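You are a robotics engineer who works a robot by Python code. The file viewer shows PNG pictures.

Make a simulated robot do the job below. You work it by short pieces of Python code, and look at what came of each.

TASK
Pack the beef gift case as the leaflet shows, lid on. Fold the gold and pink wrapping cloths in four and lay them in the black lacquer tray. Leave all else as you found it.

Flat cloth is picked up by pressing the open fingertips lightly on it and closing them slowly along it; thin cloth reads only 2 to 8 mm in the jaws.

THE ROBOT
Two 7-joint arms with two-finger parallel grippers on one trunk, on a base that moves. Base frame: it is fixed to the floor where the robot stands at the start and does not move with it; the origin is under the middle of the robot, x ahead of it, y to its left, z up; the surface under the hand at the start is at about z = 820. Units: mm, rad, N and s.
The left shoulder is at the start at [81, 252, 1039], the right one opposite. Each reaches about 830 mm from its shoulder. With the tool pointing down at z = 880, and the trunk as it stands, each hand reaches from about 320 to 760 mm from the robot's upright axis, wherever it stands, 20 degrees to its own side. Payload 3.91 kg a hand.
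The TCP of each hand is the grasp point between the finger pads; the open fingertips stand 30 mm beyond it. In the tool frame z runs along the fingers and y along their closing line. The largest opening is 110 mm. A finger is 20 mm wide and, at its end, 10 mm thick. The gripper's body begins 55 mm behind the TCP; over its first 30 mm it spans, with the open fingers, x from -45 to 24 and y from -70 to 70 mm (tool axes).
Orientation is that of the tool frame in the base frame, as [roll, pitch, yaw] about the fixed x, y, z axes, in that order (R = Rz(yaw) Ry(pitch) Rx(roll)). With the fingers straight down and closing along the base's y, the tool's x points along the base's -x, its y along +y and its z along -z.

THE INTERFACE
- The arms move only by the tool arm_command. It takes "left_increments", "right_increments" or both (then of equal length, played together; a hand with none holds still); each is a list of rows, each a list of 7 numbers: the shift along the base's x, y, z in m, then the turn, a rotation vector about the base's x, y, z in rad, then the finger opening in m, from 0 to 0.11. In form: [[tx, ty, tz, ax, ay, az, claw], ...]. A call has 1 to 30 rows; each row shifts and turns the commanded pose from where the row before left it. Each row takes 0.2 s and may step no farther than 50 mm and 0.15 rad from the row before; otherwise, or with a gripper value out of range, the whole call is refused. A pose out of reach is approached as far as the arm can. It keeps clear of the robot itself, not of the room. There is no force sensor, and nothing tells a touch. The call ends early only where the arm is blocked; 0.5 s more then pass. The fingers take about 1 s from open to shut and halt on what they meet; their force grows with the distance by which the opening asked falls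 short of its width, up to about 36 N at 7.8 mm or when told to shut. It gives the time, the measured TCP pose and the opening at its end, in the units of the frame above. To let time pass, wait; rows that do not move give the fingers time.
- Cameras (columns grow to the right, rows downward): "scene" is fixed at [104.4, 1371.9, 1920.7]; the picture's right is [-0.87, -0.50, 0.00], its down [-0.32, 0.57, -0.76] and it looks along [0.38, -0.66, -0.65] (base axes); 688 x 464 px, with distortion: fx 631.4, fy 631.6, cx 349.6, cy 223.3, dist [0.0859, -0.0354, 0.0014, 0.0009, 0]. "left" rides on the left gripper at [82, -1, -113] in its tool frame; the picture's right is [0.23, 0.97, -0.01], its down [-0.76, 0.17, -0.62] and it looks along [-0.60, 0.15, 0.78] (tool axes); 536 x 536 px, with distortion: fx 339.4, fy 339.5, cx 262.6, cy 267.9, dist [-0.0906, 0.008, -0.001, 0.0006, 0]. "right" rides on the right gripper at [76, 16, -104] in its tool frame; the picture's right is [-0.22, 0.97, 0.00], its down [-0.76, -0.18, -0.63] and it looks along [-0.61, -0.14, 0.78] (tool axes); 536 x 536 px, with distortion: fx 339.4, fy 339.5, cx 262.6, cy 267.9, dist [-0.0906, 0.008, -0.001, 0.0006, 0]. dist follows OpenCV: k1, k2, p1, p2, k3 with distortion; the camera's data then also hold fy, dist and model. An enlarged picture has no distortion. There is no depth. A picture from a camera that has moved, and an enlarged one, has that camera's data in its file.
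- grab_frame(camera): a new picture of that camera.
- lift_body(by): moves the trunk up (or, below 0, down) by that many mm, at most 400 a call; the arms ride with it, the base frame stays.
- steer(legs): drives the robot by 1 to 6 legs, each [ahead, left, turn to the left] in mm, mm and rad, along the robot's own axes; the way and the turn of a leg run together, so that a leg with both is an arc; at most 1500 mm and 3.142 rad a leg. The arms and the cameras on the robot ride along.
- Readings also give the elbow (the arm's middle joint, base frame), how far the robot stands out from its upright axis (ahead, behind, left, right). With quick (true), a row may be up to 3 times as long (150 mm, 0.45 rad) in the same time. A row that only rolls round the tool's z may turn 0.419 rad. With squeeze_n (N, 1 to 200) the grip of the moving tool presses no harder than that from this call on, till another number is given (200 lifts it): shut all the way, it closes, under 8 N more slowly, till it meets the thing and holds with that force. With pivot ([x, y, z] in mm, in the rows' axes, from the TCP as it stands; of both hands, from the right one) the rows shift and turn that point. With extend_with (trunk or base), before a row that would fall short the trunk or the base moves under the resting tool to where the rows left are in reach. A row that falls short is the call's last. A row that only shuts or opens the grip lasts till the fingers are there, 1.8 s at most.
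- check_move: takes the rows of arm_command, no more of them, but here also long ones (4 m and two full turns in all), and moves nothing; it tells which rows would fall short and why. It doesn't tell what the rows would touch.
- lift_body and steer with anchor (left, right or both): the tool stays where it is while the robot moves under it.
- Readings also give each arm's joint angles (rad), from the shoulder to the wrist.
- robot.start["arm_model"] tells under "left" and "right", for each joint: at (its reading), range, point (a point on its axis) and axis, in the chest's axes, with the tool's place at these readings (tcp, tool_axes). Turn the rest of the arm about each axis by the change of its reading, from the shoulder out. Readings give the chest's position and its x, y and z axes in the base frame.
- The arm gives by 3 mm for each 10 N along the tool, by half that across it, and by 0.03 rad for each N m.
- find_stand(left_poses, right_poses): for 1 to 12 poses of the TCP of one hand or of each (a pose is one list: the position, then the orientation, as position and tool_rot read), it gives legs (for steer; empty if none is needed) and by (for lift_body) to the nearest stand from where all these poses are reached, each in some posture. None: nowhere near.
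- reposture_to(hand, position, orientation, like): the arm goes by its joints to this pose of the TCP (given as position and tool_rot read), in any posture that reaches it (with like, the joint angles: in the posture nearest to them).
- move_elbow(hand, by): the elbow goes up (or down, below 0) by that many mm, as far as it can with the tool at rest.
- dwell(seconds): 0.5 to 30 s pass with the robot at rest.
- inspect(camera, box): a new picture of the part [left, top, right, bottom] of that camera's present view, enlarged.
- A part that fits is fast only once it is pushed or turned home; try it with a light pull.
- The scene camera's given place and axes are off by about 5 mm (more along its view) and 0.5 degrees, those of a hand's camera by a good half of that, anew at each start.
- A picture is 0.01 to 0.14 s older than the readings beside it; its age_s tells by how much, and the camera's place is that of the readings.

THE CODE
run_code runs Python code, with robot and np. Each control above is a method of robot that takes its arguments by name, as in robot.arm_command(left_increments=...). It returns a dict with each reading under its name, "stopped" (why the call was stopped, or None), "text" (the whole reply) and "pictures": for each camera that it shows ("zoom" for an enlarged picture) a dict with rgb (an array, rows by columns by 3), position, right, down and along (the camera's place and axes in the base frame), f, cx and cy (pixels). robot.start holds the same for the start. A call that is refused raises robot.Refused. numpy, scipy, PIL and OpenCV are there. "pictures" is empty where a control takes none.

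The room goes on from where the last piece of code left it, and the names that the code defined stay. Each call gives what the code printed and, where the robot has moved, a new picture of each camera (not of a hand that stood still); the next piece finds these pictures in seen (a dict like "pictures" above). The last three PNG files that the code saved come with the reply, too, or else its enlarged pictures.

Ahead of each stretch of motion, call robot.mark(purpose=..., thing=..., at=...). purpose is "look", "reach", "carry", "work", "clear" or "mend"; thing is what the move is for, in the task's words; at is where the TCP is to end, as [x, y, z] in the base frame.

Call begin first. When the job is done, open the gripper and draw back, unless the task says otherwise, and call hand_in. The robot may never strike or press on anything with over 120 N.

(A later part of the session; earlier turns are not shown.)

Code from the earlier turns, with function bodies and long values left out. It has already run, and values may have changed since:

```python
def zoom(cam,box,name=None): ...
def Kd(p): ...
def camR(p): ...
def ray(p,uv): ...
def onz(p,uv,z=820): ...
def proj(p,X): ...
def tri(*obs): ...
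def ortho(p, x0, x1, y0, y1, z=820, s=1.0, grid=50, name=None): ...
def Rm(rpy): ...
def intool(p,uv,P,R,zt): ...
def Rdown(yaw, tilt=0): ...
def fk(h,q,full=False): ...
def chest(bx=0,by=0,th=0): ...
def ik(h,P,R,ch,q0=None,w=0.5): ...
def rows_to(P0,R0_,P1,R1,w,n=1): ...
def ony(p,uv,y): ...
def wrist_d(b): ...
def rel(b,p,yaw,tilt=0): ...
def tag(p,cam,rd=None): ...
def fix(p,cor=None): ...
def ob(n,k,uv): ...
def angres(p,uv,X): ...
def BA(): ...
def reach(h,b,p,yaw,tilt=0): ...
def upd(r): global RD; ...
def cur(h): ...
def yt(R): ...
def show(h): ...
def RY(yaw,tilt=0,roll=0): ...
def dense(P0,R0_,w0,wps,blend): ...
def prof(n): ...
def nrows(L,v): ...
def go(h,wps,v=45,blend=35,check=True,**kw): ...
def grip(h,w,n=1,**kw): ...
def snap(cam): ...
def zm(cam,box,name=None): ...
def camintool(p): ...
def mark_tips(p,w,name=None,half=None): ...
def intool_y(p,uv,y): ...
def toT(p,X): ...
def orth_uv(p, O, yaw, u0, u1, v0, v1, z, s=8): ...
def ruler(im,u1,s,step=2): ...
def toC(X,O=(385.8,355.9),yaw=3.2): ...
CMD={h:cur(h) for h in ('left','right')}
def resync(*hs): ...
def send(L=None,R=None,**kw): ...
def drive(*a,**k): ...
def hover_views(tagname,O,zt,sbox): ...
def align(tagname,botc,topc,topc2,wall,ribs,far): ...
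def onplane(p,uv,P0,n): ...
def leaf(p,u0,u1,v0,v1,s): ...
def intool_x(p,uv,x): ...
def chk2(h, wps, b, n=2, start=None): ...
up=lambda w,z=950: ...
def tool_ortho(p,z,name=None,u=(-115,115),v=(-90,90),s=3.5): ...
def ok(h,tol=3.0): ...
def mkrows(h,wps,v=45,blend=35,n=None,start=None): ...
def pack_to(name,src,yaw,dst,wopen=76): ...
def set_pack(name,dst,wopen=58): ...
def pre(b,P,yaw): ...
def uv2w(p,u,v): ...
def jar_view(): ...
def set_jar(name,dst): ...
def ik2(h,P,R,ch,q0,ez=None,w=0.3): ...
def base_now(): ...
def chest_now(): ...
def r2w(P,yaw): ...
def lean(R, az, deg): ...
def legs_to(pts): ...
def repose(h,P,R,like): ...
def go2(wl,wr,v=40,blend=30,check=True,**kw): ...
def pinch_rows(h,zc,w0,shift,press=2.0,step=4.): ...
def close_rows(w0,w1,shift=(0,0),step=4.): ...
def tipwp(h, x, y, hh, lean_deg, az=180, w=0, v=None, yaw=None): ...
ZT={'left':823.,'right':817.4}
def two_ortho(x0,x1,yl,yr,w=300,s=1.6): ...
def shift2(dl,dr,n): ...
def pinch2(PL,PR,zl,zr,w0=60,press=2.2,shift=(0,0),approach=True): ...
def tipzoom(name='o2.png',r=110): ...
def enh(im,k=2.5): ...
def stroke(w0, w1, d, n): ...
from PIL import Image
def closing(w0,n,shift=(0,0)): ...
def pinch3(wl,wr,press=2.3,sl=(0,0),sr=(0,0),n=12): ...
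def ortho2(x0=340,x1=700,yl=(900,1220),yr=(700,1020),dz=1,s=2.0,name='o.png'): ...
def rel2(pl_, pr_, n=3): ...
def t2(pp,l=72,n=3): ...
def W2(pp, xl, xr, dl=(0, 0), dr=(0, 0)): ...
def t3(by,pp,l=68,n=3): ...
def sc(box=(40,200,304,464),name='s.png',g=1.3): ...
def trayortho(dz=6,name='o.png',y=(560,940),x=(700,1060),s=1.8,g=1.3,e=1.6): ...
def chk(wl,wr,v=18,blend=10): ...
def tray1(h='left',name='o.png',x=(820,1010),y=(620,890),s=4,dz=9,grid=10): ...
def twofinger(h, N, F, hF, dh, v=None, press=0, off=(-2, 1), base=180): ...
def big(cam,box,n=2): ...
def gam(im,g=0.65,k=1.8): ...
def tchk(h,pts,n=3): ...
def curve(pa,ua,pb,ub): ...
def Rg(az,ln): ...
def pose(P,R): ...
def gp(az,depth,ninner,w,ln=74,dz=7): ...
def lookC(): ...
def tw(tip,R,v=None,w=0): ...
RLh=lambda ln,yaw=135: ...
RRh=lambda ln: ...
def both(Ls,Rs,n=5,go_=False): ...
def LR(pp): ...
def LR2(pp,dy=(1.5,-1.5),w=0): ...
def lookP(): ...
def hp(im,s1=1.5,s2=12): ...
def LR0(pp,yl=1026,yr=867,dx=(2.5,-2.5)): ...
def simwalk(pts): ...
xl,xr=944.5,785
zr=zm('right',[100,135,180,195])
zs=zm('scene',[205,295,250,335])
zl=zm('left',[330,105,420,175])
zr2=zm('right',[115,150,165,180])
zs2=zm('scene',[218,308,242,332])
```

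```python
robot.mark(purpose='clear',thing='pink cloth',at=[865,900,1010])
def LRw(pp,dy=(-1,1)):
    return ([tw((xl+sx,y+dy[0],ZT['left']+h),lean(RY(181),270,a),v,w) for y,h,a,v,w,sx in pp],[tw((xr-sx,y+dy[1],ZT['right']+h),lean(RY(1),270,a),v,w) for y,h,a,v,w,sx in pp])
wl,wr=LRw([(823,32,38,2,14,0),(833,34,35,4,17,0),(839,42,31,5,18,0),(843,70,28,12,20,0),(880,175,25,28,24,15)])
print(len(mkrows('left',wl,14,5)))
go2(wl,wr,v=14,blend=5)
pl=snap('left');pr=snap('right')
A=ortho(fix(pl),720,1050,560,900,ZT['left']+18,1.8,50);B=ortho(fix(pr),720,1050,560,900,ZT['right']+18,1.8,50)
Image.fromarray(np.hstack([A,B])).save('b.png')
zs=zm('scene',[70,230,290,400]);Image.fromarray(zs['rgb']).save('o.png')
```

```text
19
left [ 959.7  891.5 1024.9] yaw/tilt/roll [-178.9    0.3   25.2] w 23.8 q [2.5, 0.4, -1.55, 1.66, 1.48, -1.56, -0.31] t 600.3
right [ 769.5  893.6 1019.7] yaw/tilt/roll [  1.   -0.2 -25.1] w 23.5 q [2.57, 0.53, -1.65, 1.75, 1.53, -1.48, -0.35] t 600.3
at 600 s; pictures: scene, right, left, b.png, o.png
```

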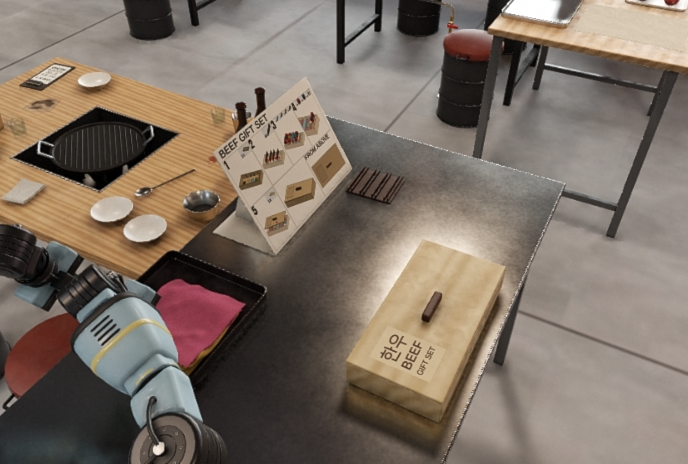

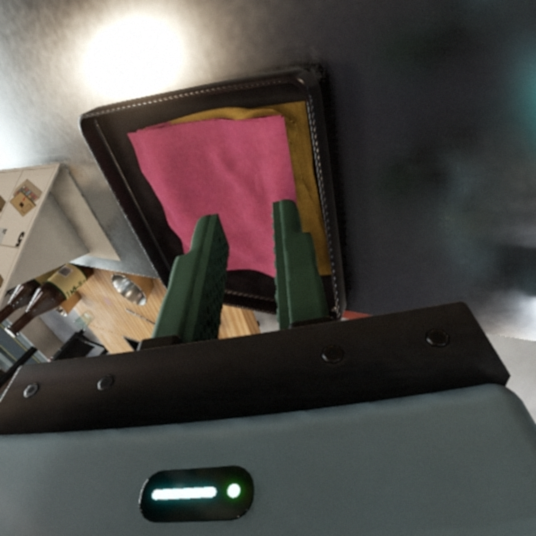

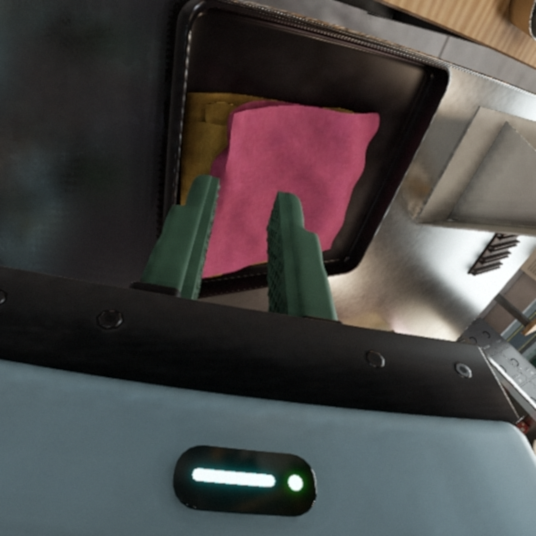

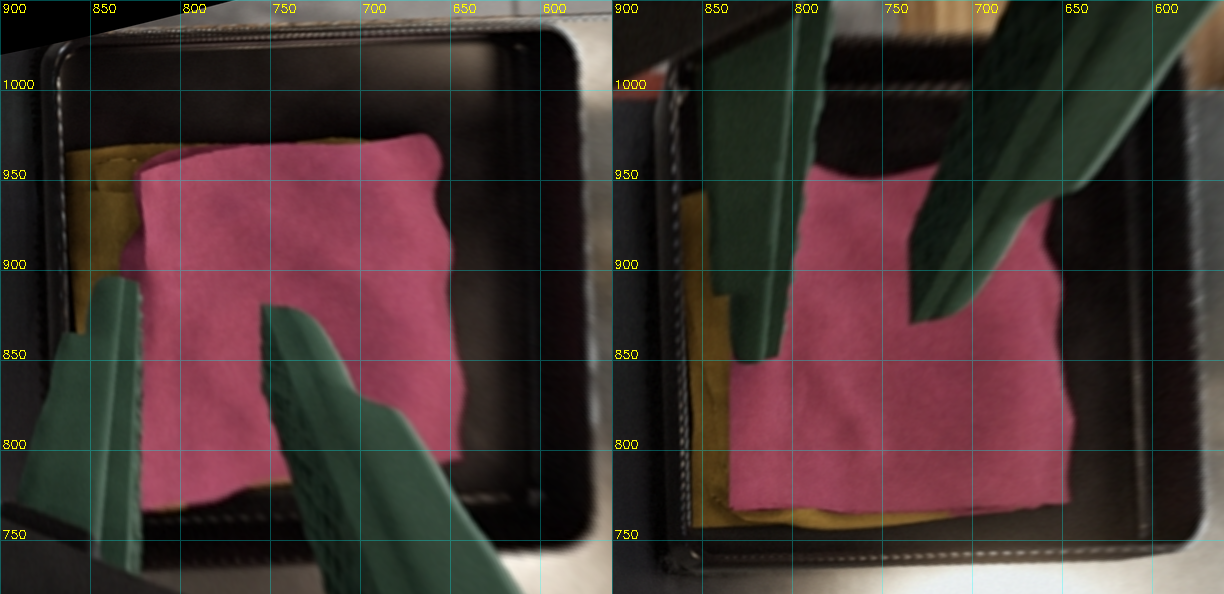

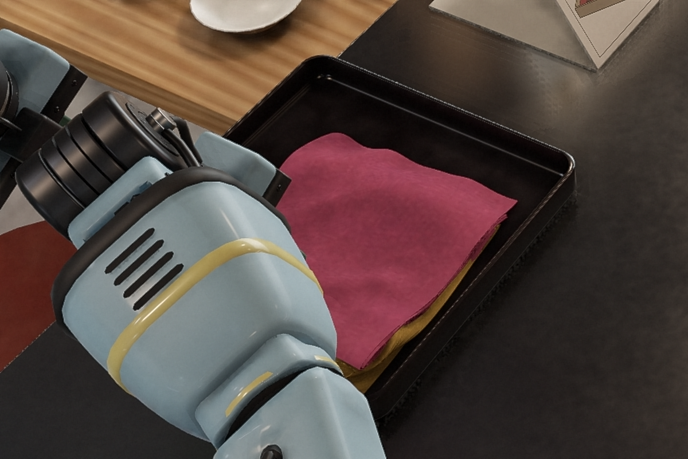

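```python
zl=zm('left',[180,80,290,190]);zr=zm('right',[220,90,330,200])
Image.fromarray(np.hstack([gam(zl['rgb']),gam(zr['rgb'])])).save('a.png')
zl2=zm('left',[290,80,400,190]);zr2=zm('right',[115,85,225,195])
Image.fromarray(np.hstack([gam(zl2['rgb']),gam(zr2['rgb'])])).save('b.png')
zs=zm('scene',[160,325,230,380]);Image.fromarray(gam(zs['rgb'])).save('o.png')
```

```text
at 600 s; pictures: a.png, b.png, o.png
```

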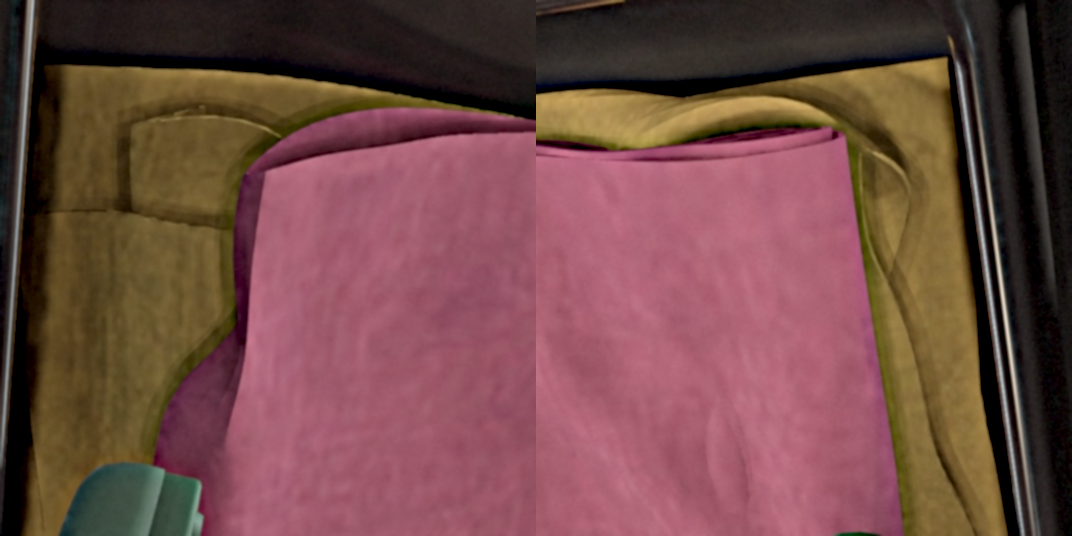

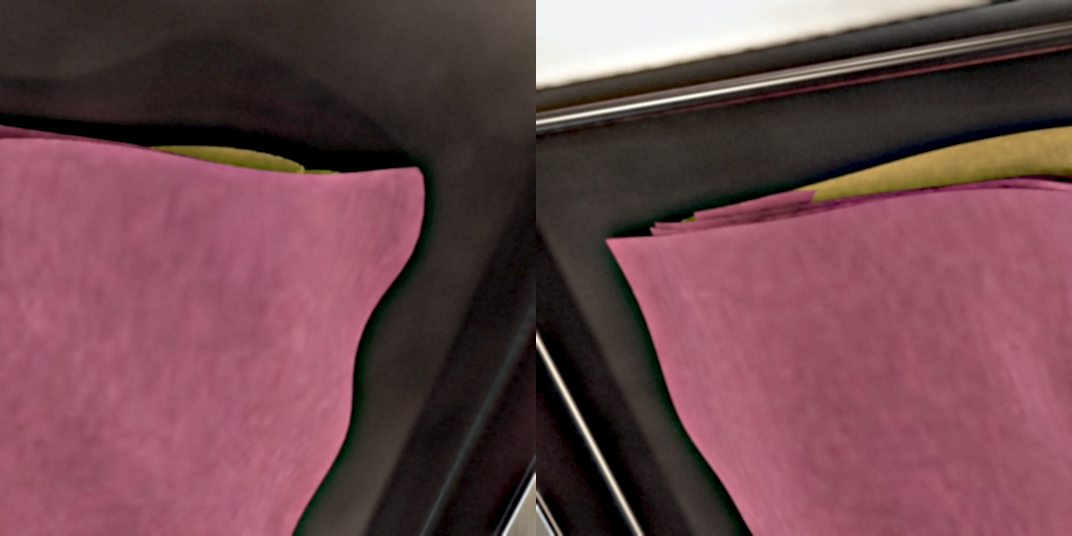

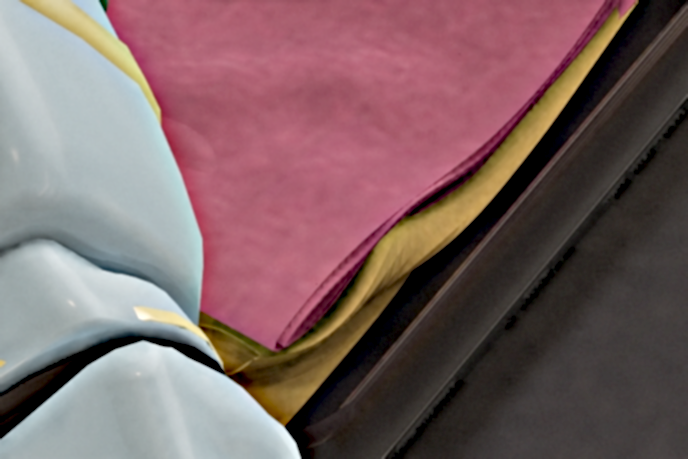

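```python
robot.mark(purpose='clear',thing='pink cloth',at=[700,1070,1010])
wr=[tw((700,1060,817.4+165),lean(RY(1),270,15),30,70)]
go('right',wr,v=32)
zs=zm('scene',[80,240,280,400]);Image.fromarray(zs['rgb']).save('o.png')
zs2=zm('scene',[100,300,190,380]);Image.fromarray(gam(zs2['rgb'])).save('a.png')
```

```text
right [ 700.2 1067.6 1011. ] yaw/tilt/roll [  1.   -0.2 -15.2] w 69.7 q [2.66, 0.86, -1.56, 2.31, 1.82, -1.61, -0.12] t 602.3
at 602 s; pictures: scene, right, o.png, a.png
```

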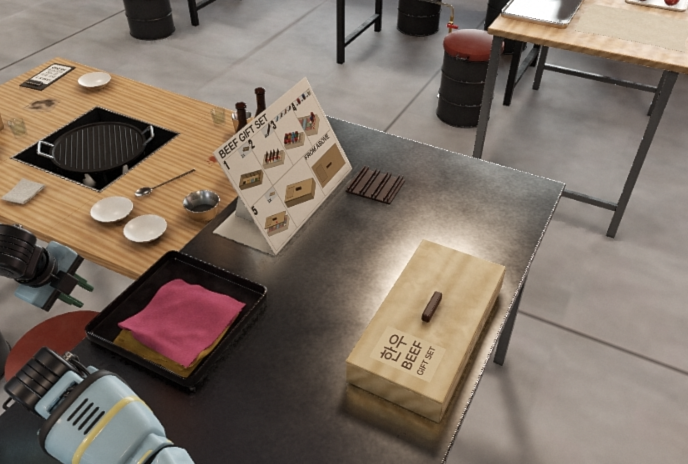

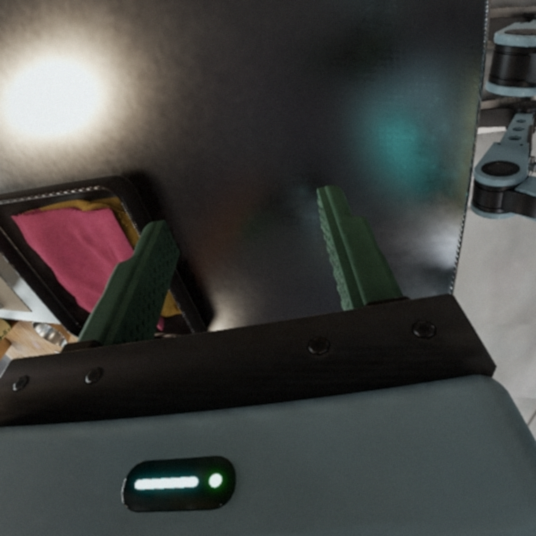

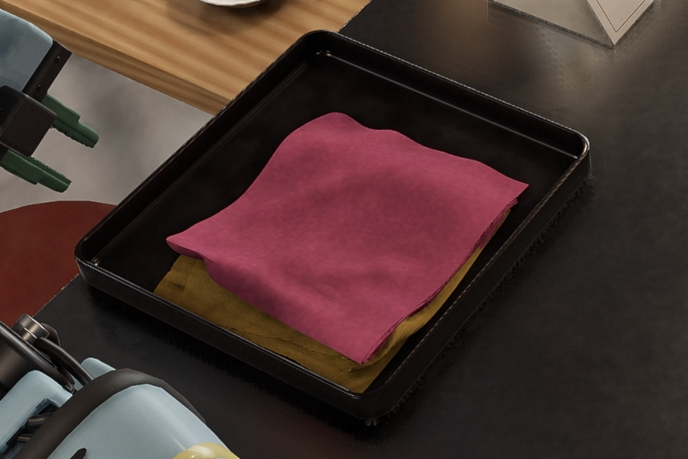

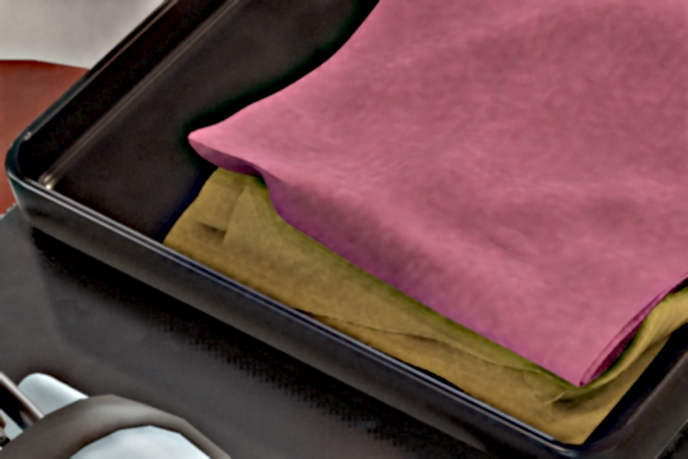

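```python
print('ear',tri((fix(zs2),(190,134)),(fix(zl),(266,172))))
print('gold mid corner',tri((fix(zs2),(222,250)),(fix(zl),(131,211))))
print('gold mid corner2',tri((fix(zs2),(187,219)),(fix(zl),(131,123))))
print('right fold corner',tri((fix(zs2),(582,386)),(fix(zr),(845-536,137))), tri((fix(zs2),(582,386)),(fix(pl),(203,277))))
zs3=zm('scene',[110,310,160,350]);Image.fromarray(gam(zs3['rgb'])).save('a.png')
```

```text
ear (array([958.3, 829.6, 858. ]), [0.6, 0.6])
gold mid corner (array([937.9, 841.7, 819.9]), [4.2, 4.2])
gold mid corner2 (array([954.5, 843.5, 826.4]), [1.5, 1.5])
right fold corner (array([767.5, 836.2, 839.4]), [0.6, 0.6]) (array([769.3, 827.2, 839.6]), [7.6, 7.6])
at 602 s; pictures: a.png
```

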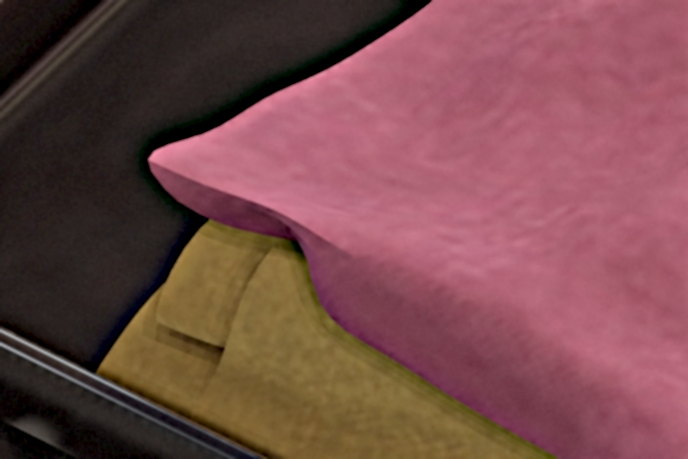

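```python
robot.mark(purpose='work',thing='pink cloth',at=[948,846,872])
Z=ZT['left'];Rl=lean(RY(181),270,22)
wl=[tw((942,800,Z+75),Rl,26,0),tw((941,800,Z+42),Rl,10,0),tw((945,820,Z+24),Rl,5,0),tw((948,834,Z+21),Rl,3,0)]
go('left',wl,v=24,blend=12)
zs3=zm('scene',[100,300,190,380]);Image.fromarray(gam(zs3['rgb'])).save('a.png');print(CMD['left'][0])
```

```text
left [947.4 845.  872.4] yaw/tilt/roll [-179.1    0.3   22.1] w 0.0 q [2.24, 0.33, -1.67, 1.51, 1.3, -1.36, -0.34] t 606.6
[948.  845.2 871.8]
at 607 s; pictures: scene, left, a.png
```

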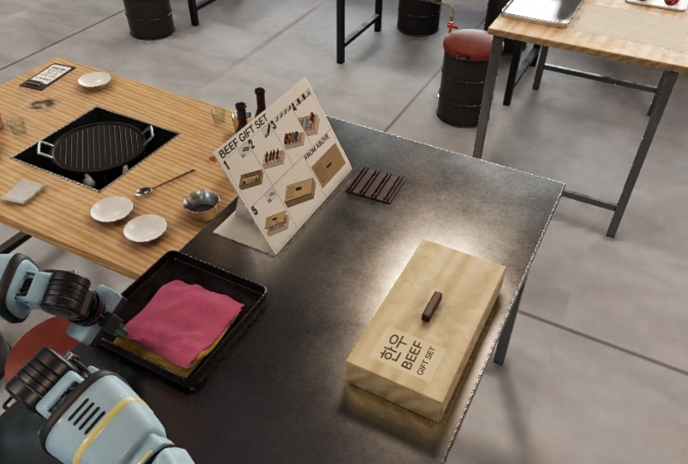

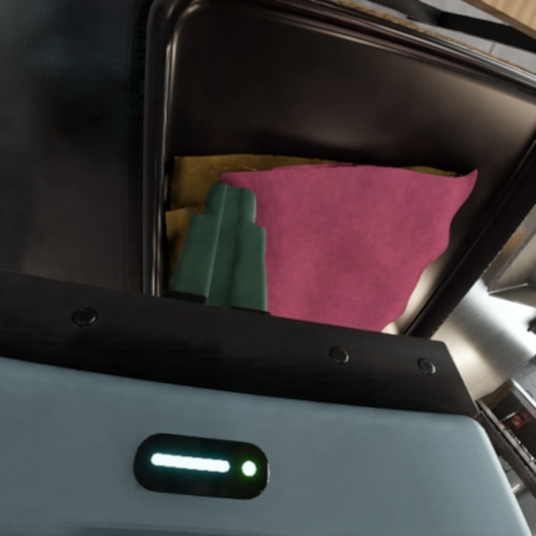

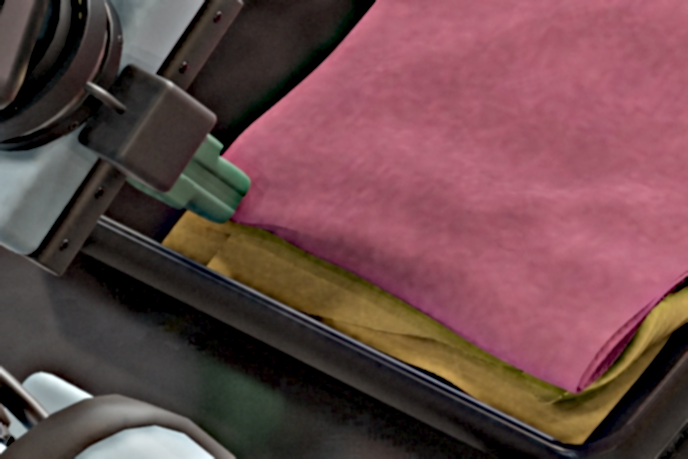

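```python
robot.mark(purpose='clear',thing='pink cloth',at=[1020,1068,1016])
wl=[tw((948,836,Z+60),Rl,10,0),tw((965,890,Z+150),lean(RY(181),270,20),28,25),tw((1020,1060,Z+165),lean(RY(181),270,15),32,70)]
go('left',wl,v=30,blend=35)
zs=zm('scene',[80,240,280,400]);Image.fromarray(zs['rgb']).save('o.png')
ps=snap('scene');zo=zm('scene',[80,240,280,400]);Image.fromarray(ortho(fix(zo),720,1050,560,900,818+16,2.2,50)).save('b.png')
zs3=zm('scene',[100,300,190,380]);Image.fromarray(gam(zs3['rgb'])).save('a.png')
```

```text
left [1019.4 1067.5 1017.2] yaw/tilt/roll [-178.8    0.1   15.2] w 70.0 q [2.57, 0.68, -1.44, 2.24, 1.8, -1.68, 0.01] t 610.1
at 610 s; pictures: scene, left, o.png, b.png, a.png
```

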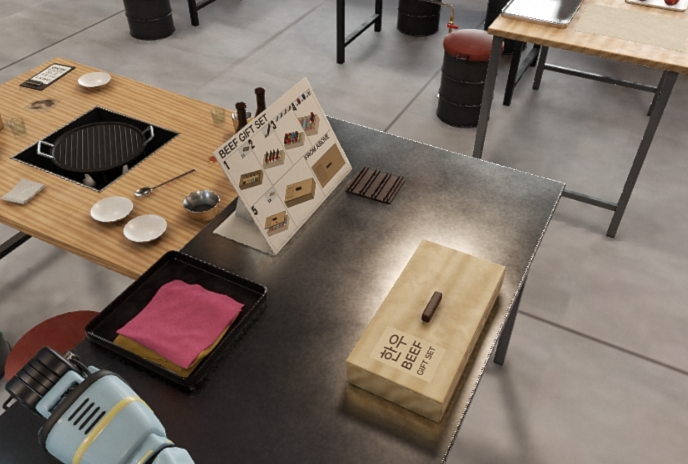

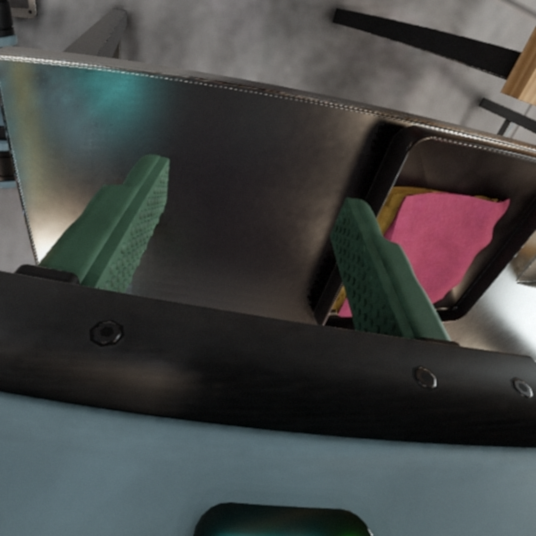

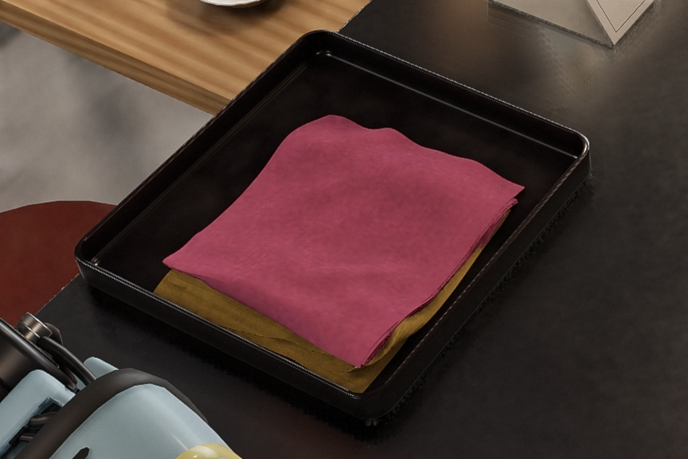

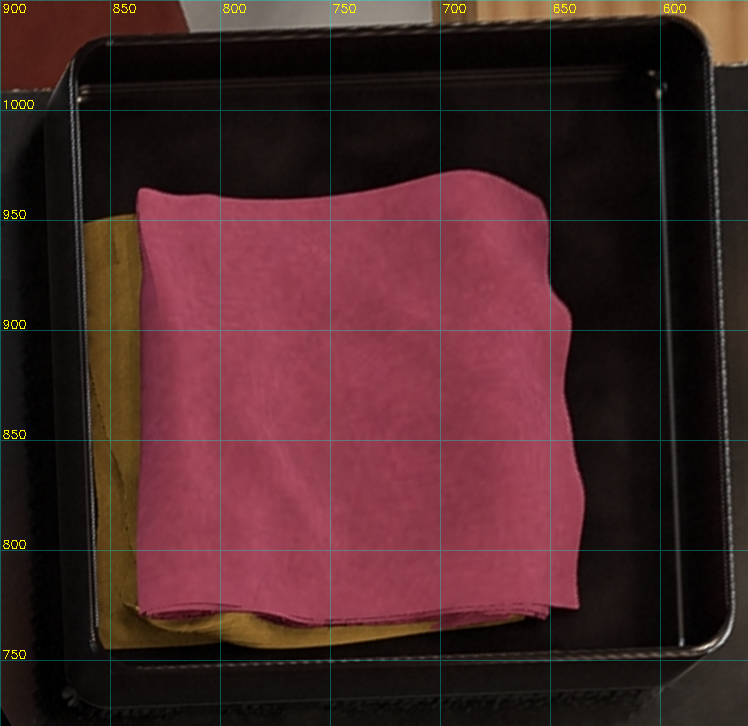

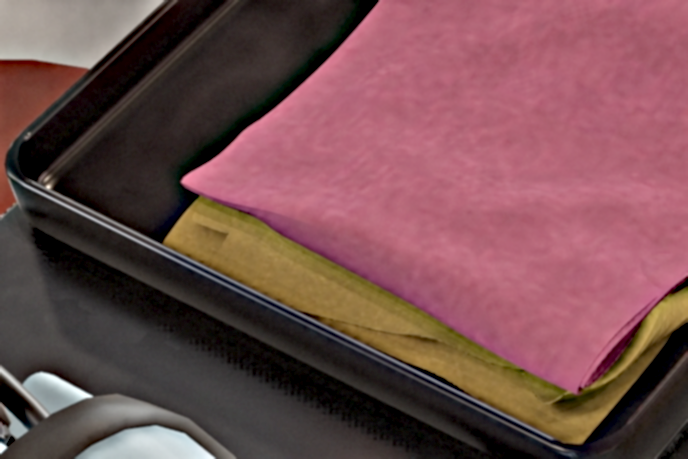

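```python
s0=robot.start['pictures']['scene']['rgb'];s1=snap('scene')['rgb']
Image.fromarray(np.vstack([s0,s1])).resize((1032,1392),Image.LANCZOS).save('a.png')
Image.fromarray(zm('scene',[320,225,530,430])['rgb']).save('o.png')
Image.fromarray(zm('scene',[205,70,415,260])['rgb']).save('b.png')
```

```text
at 610 s; pictures: a.png, o.png, b.png
```

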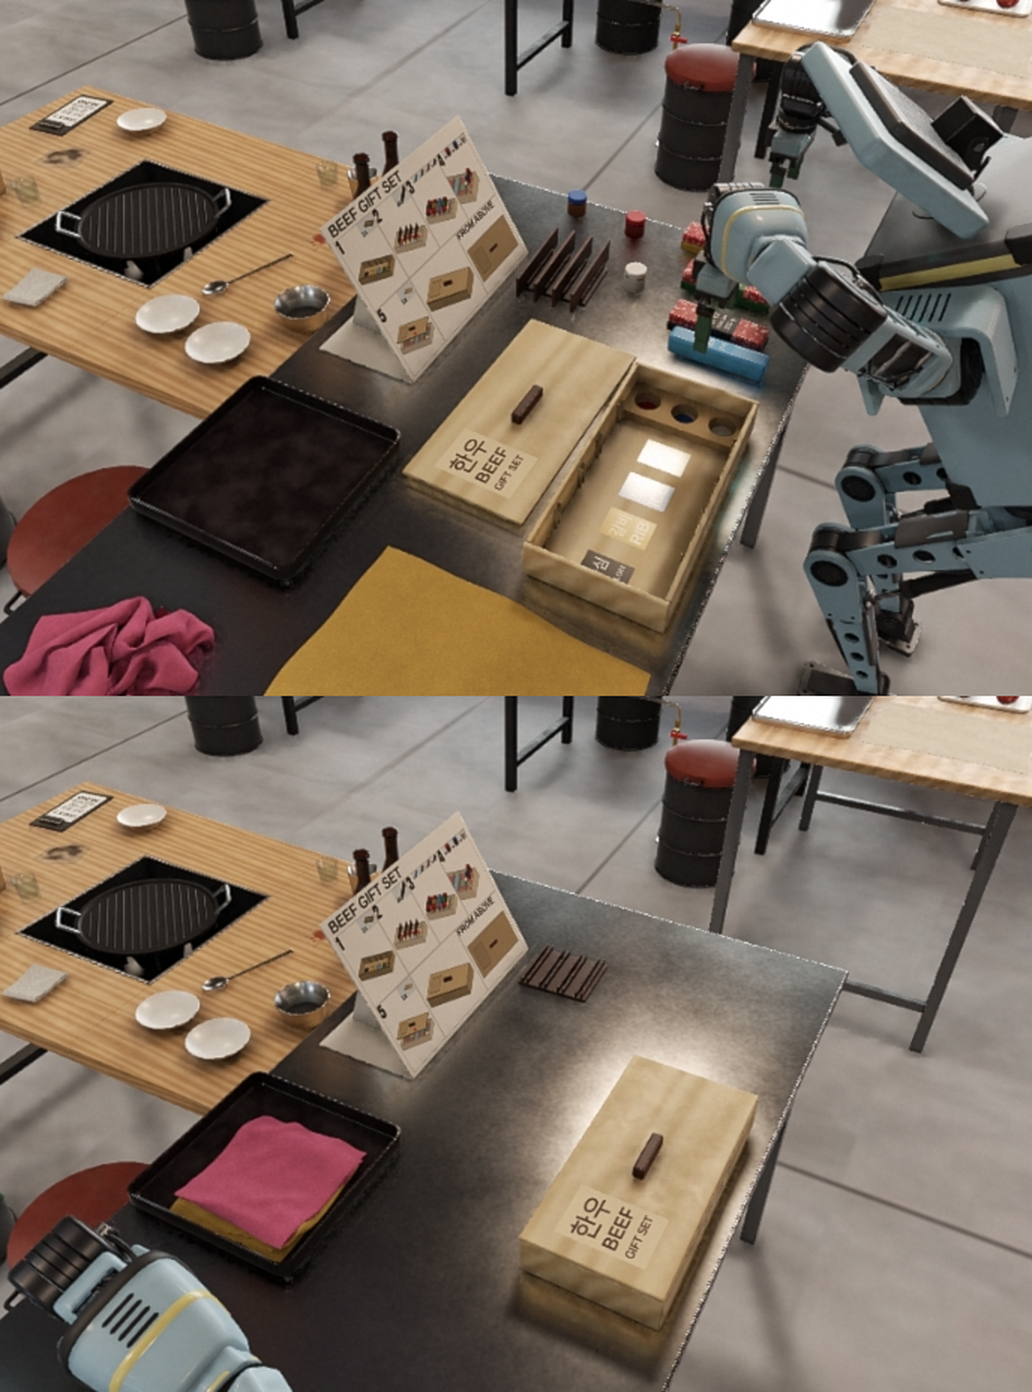

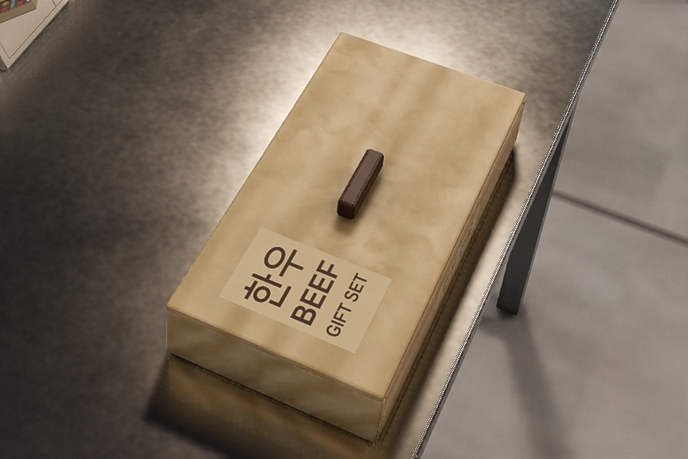

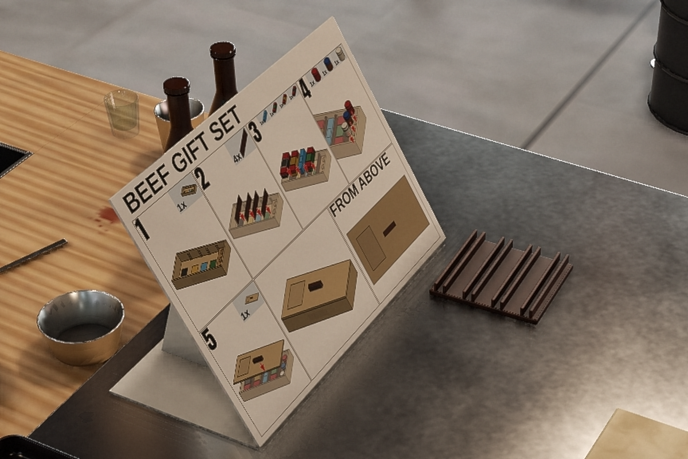

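Request:
hand_in()

```text
Handed in.
```

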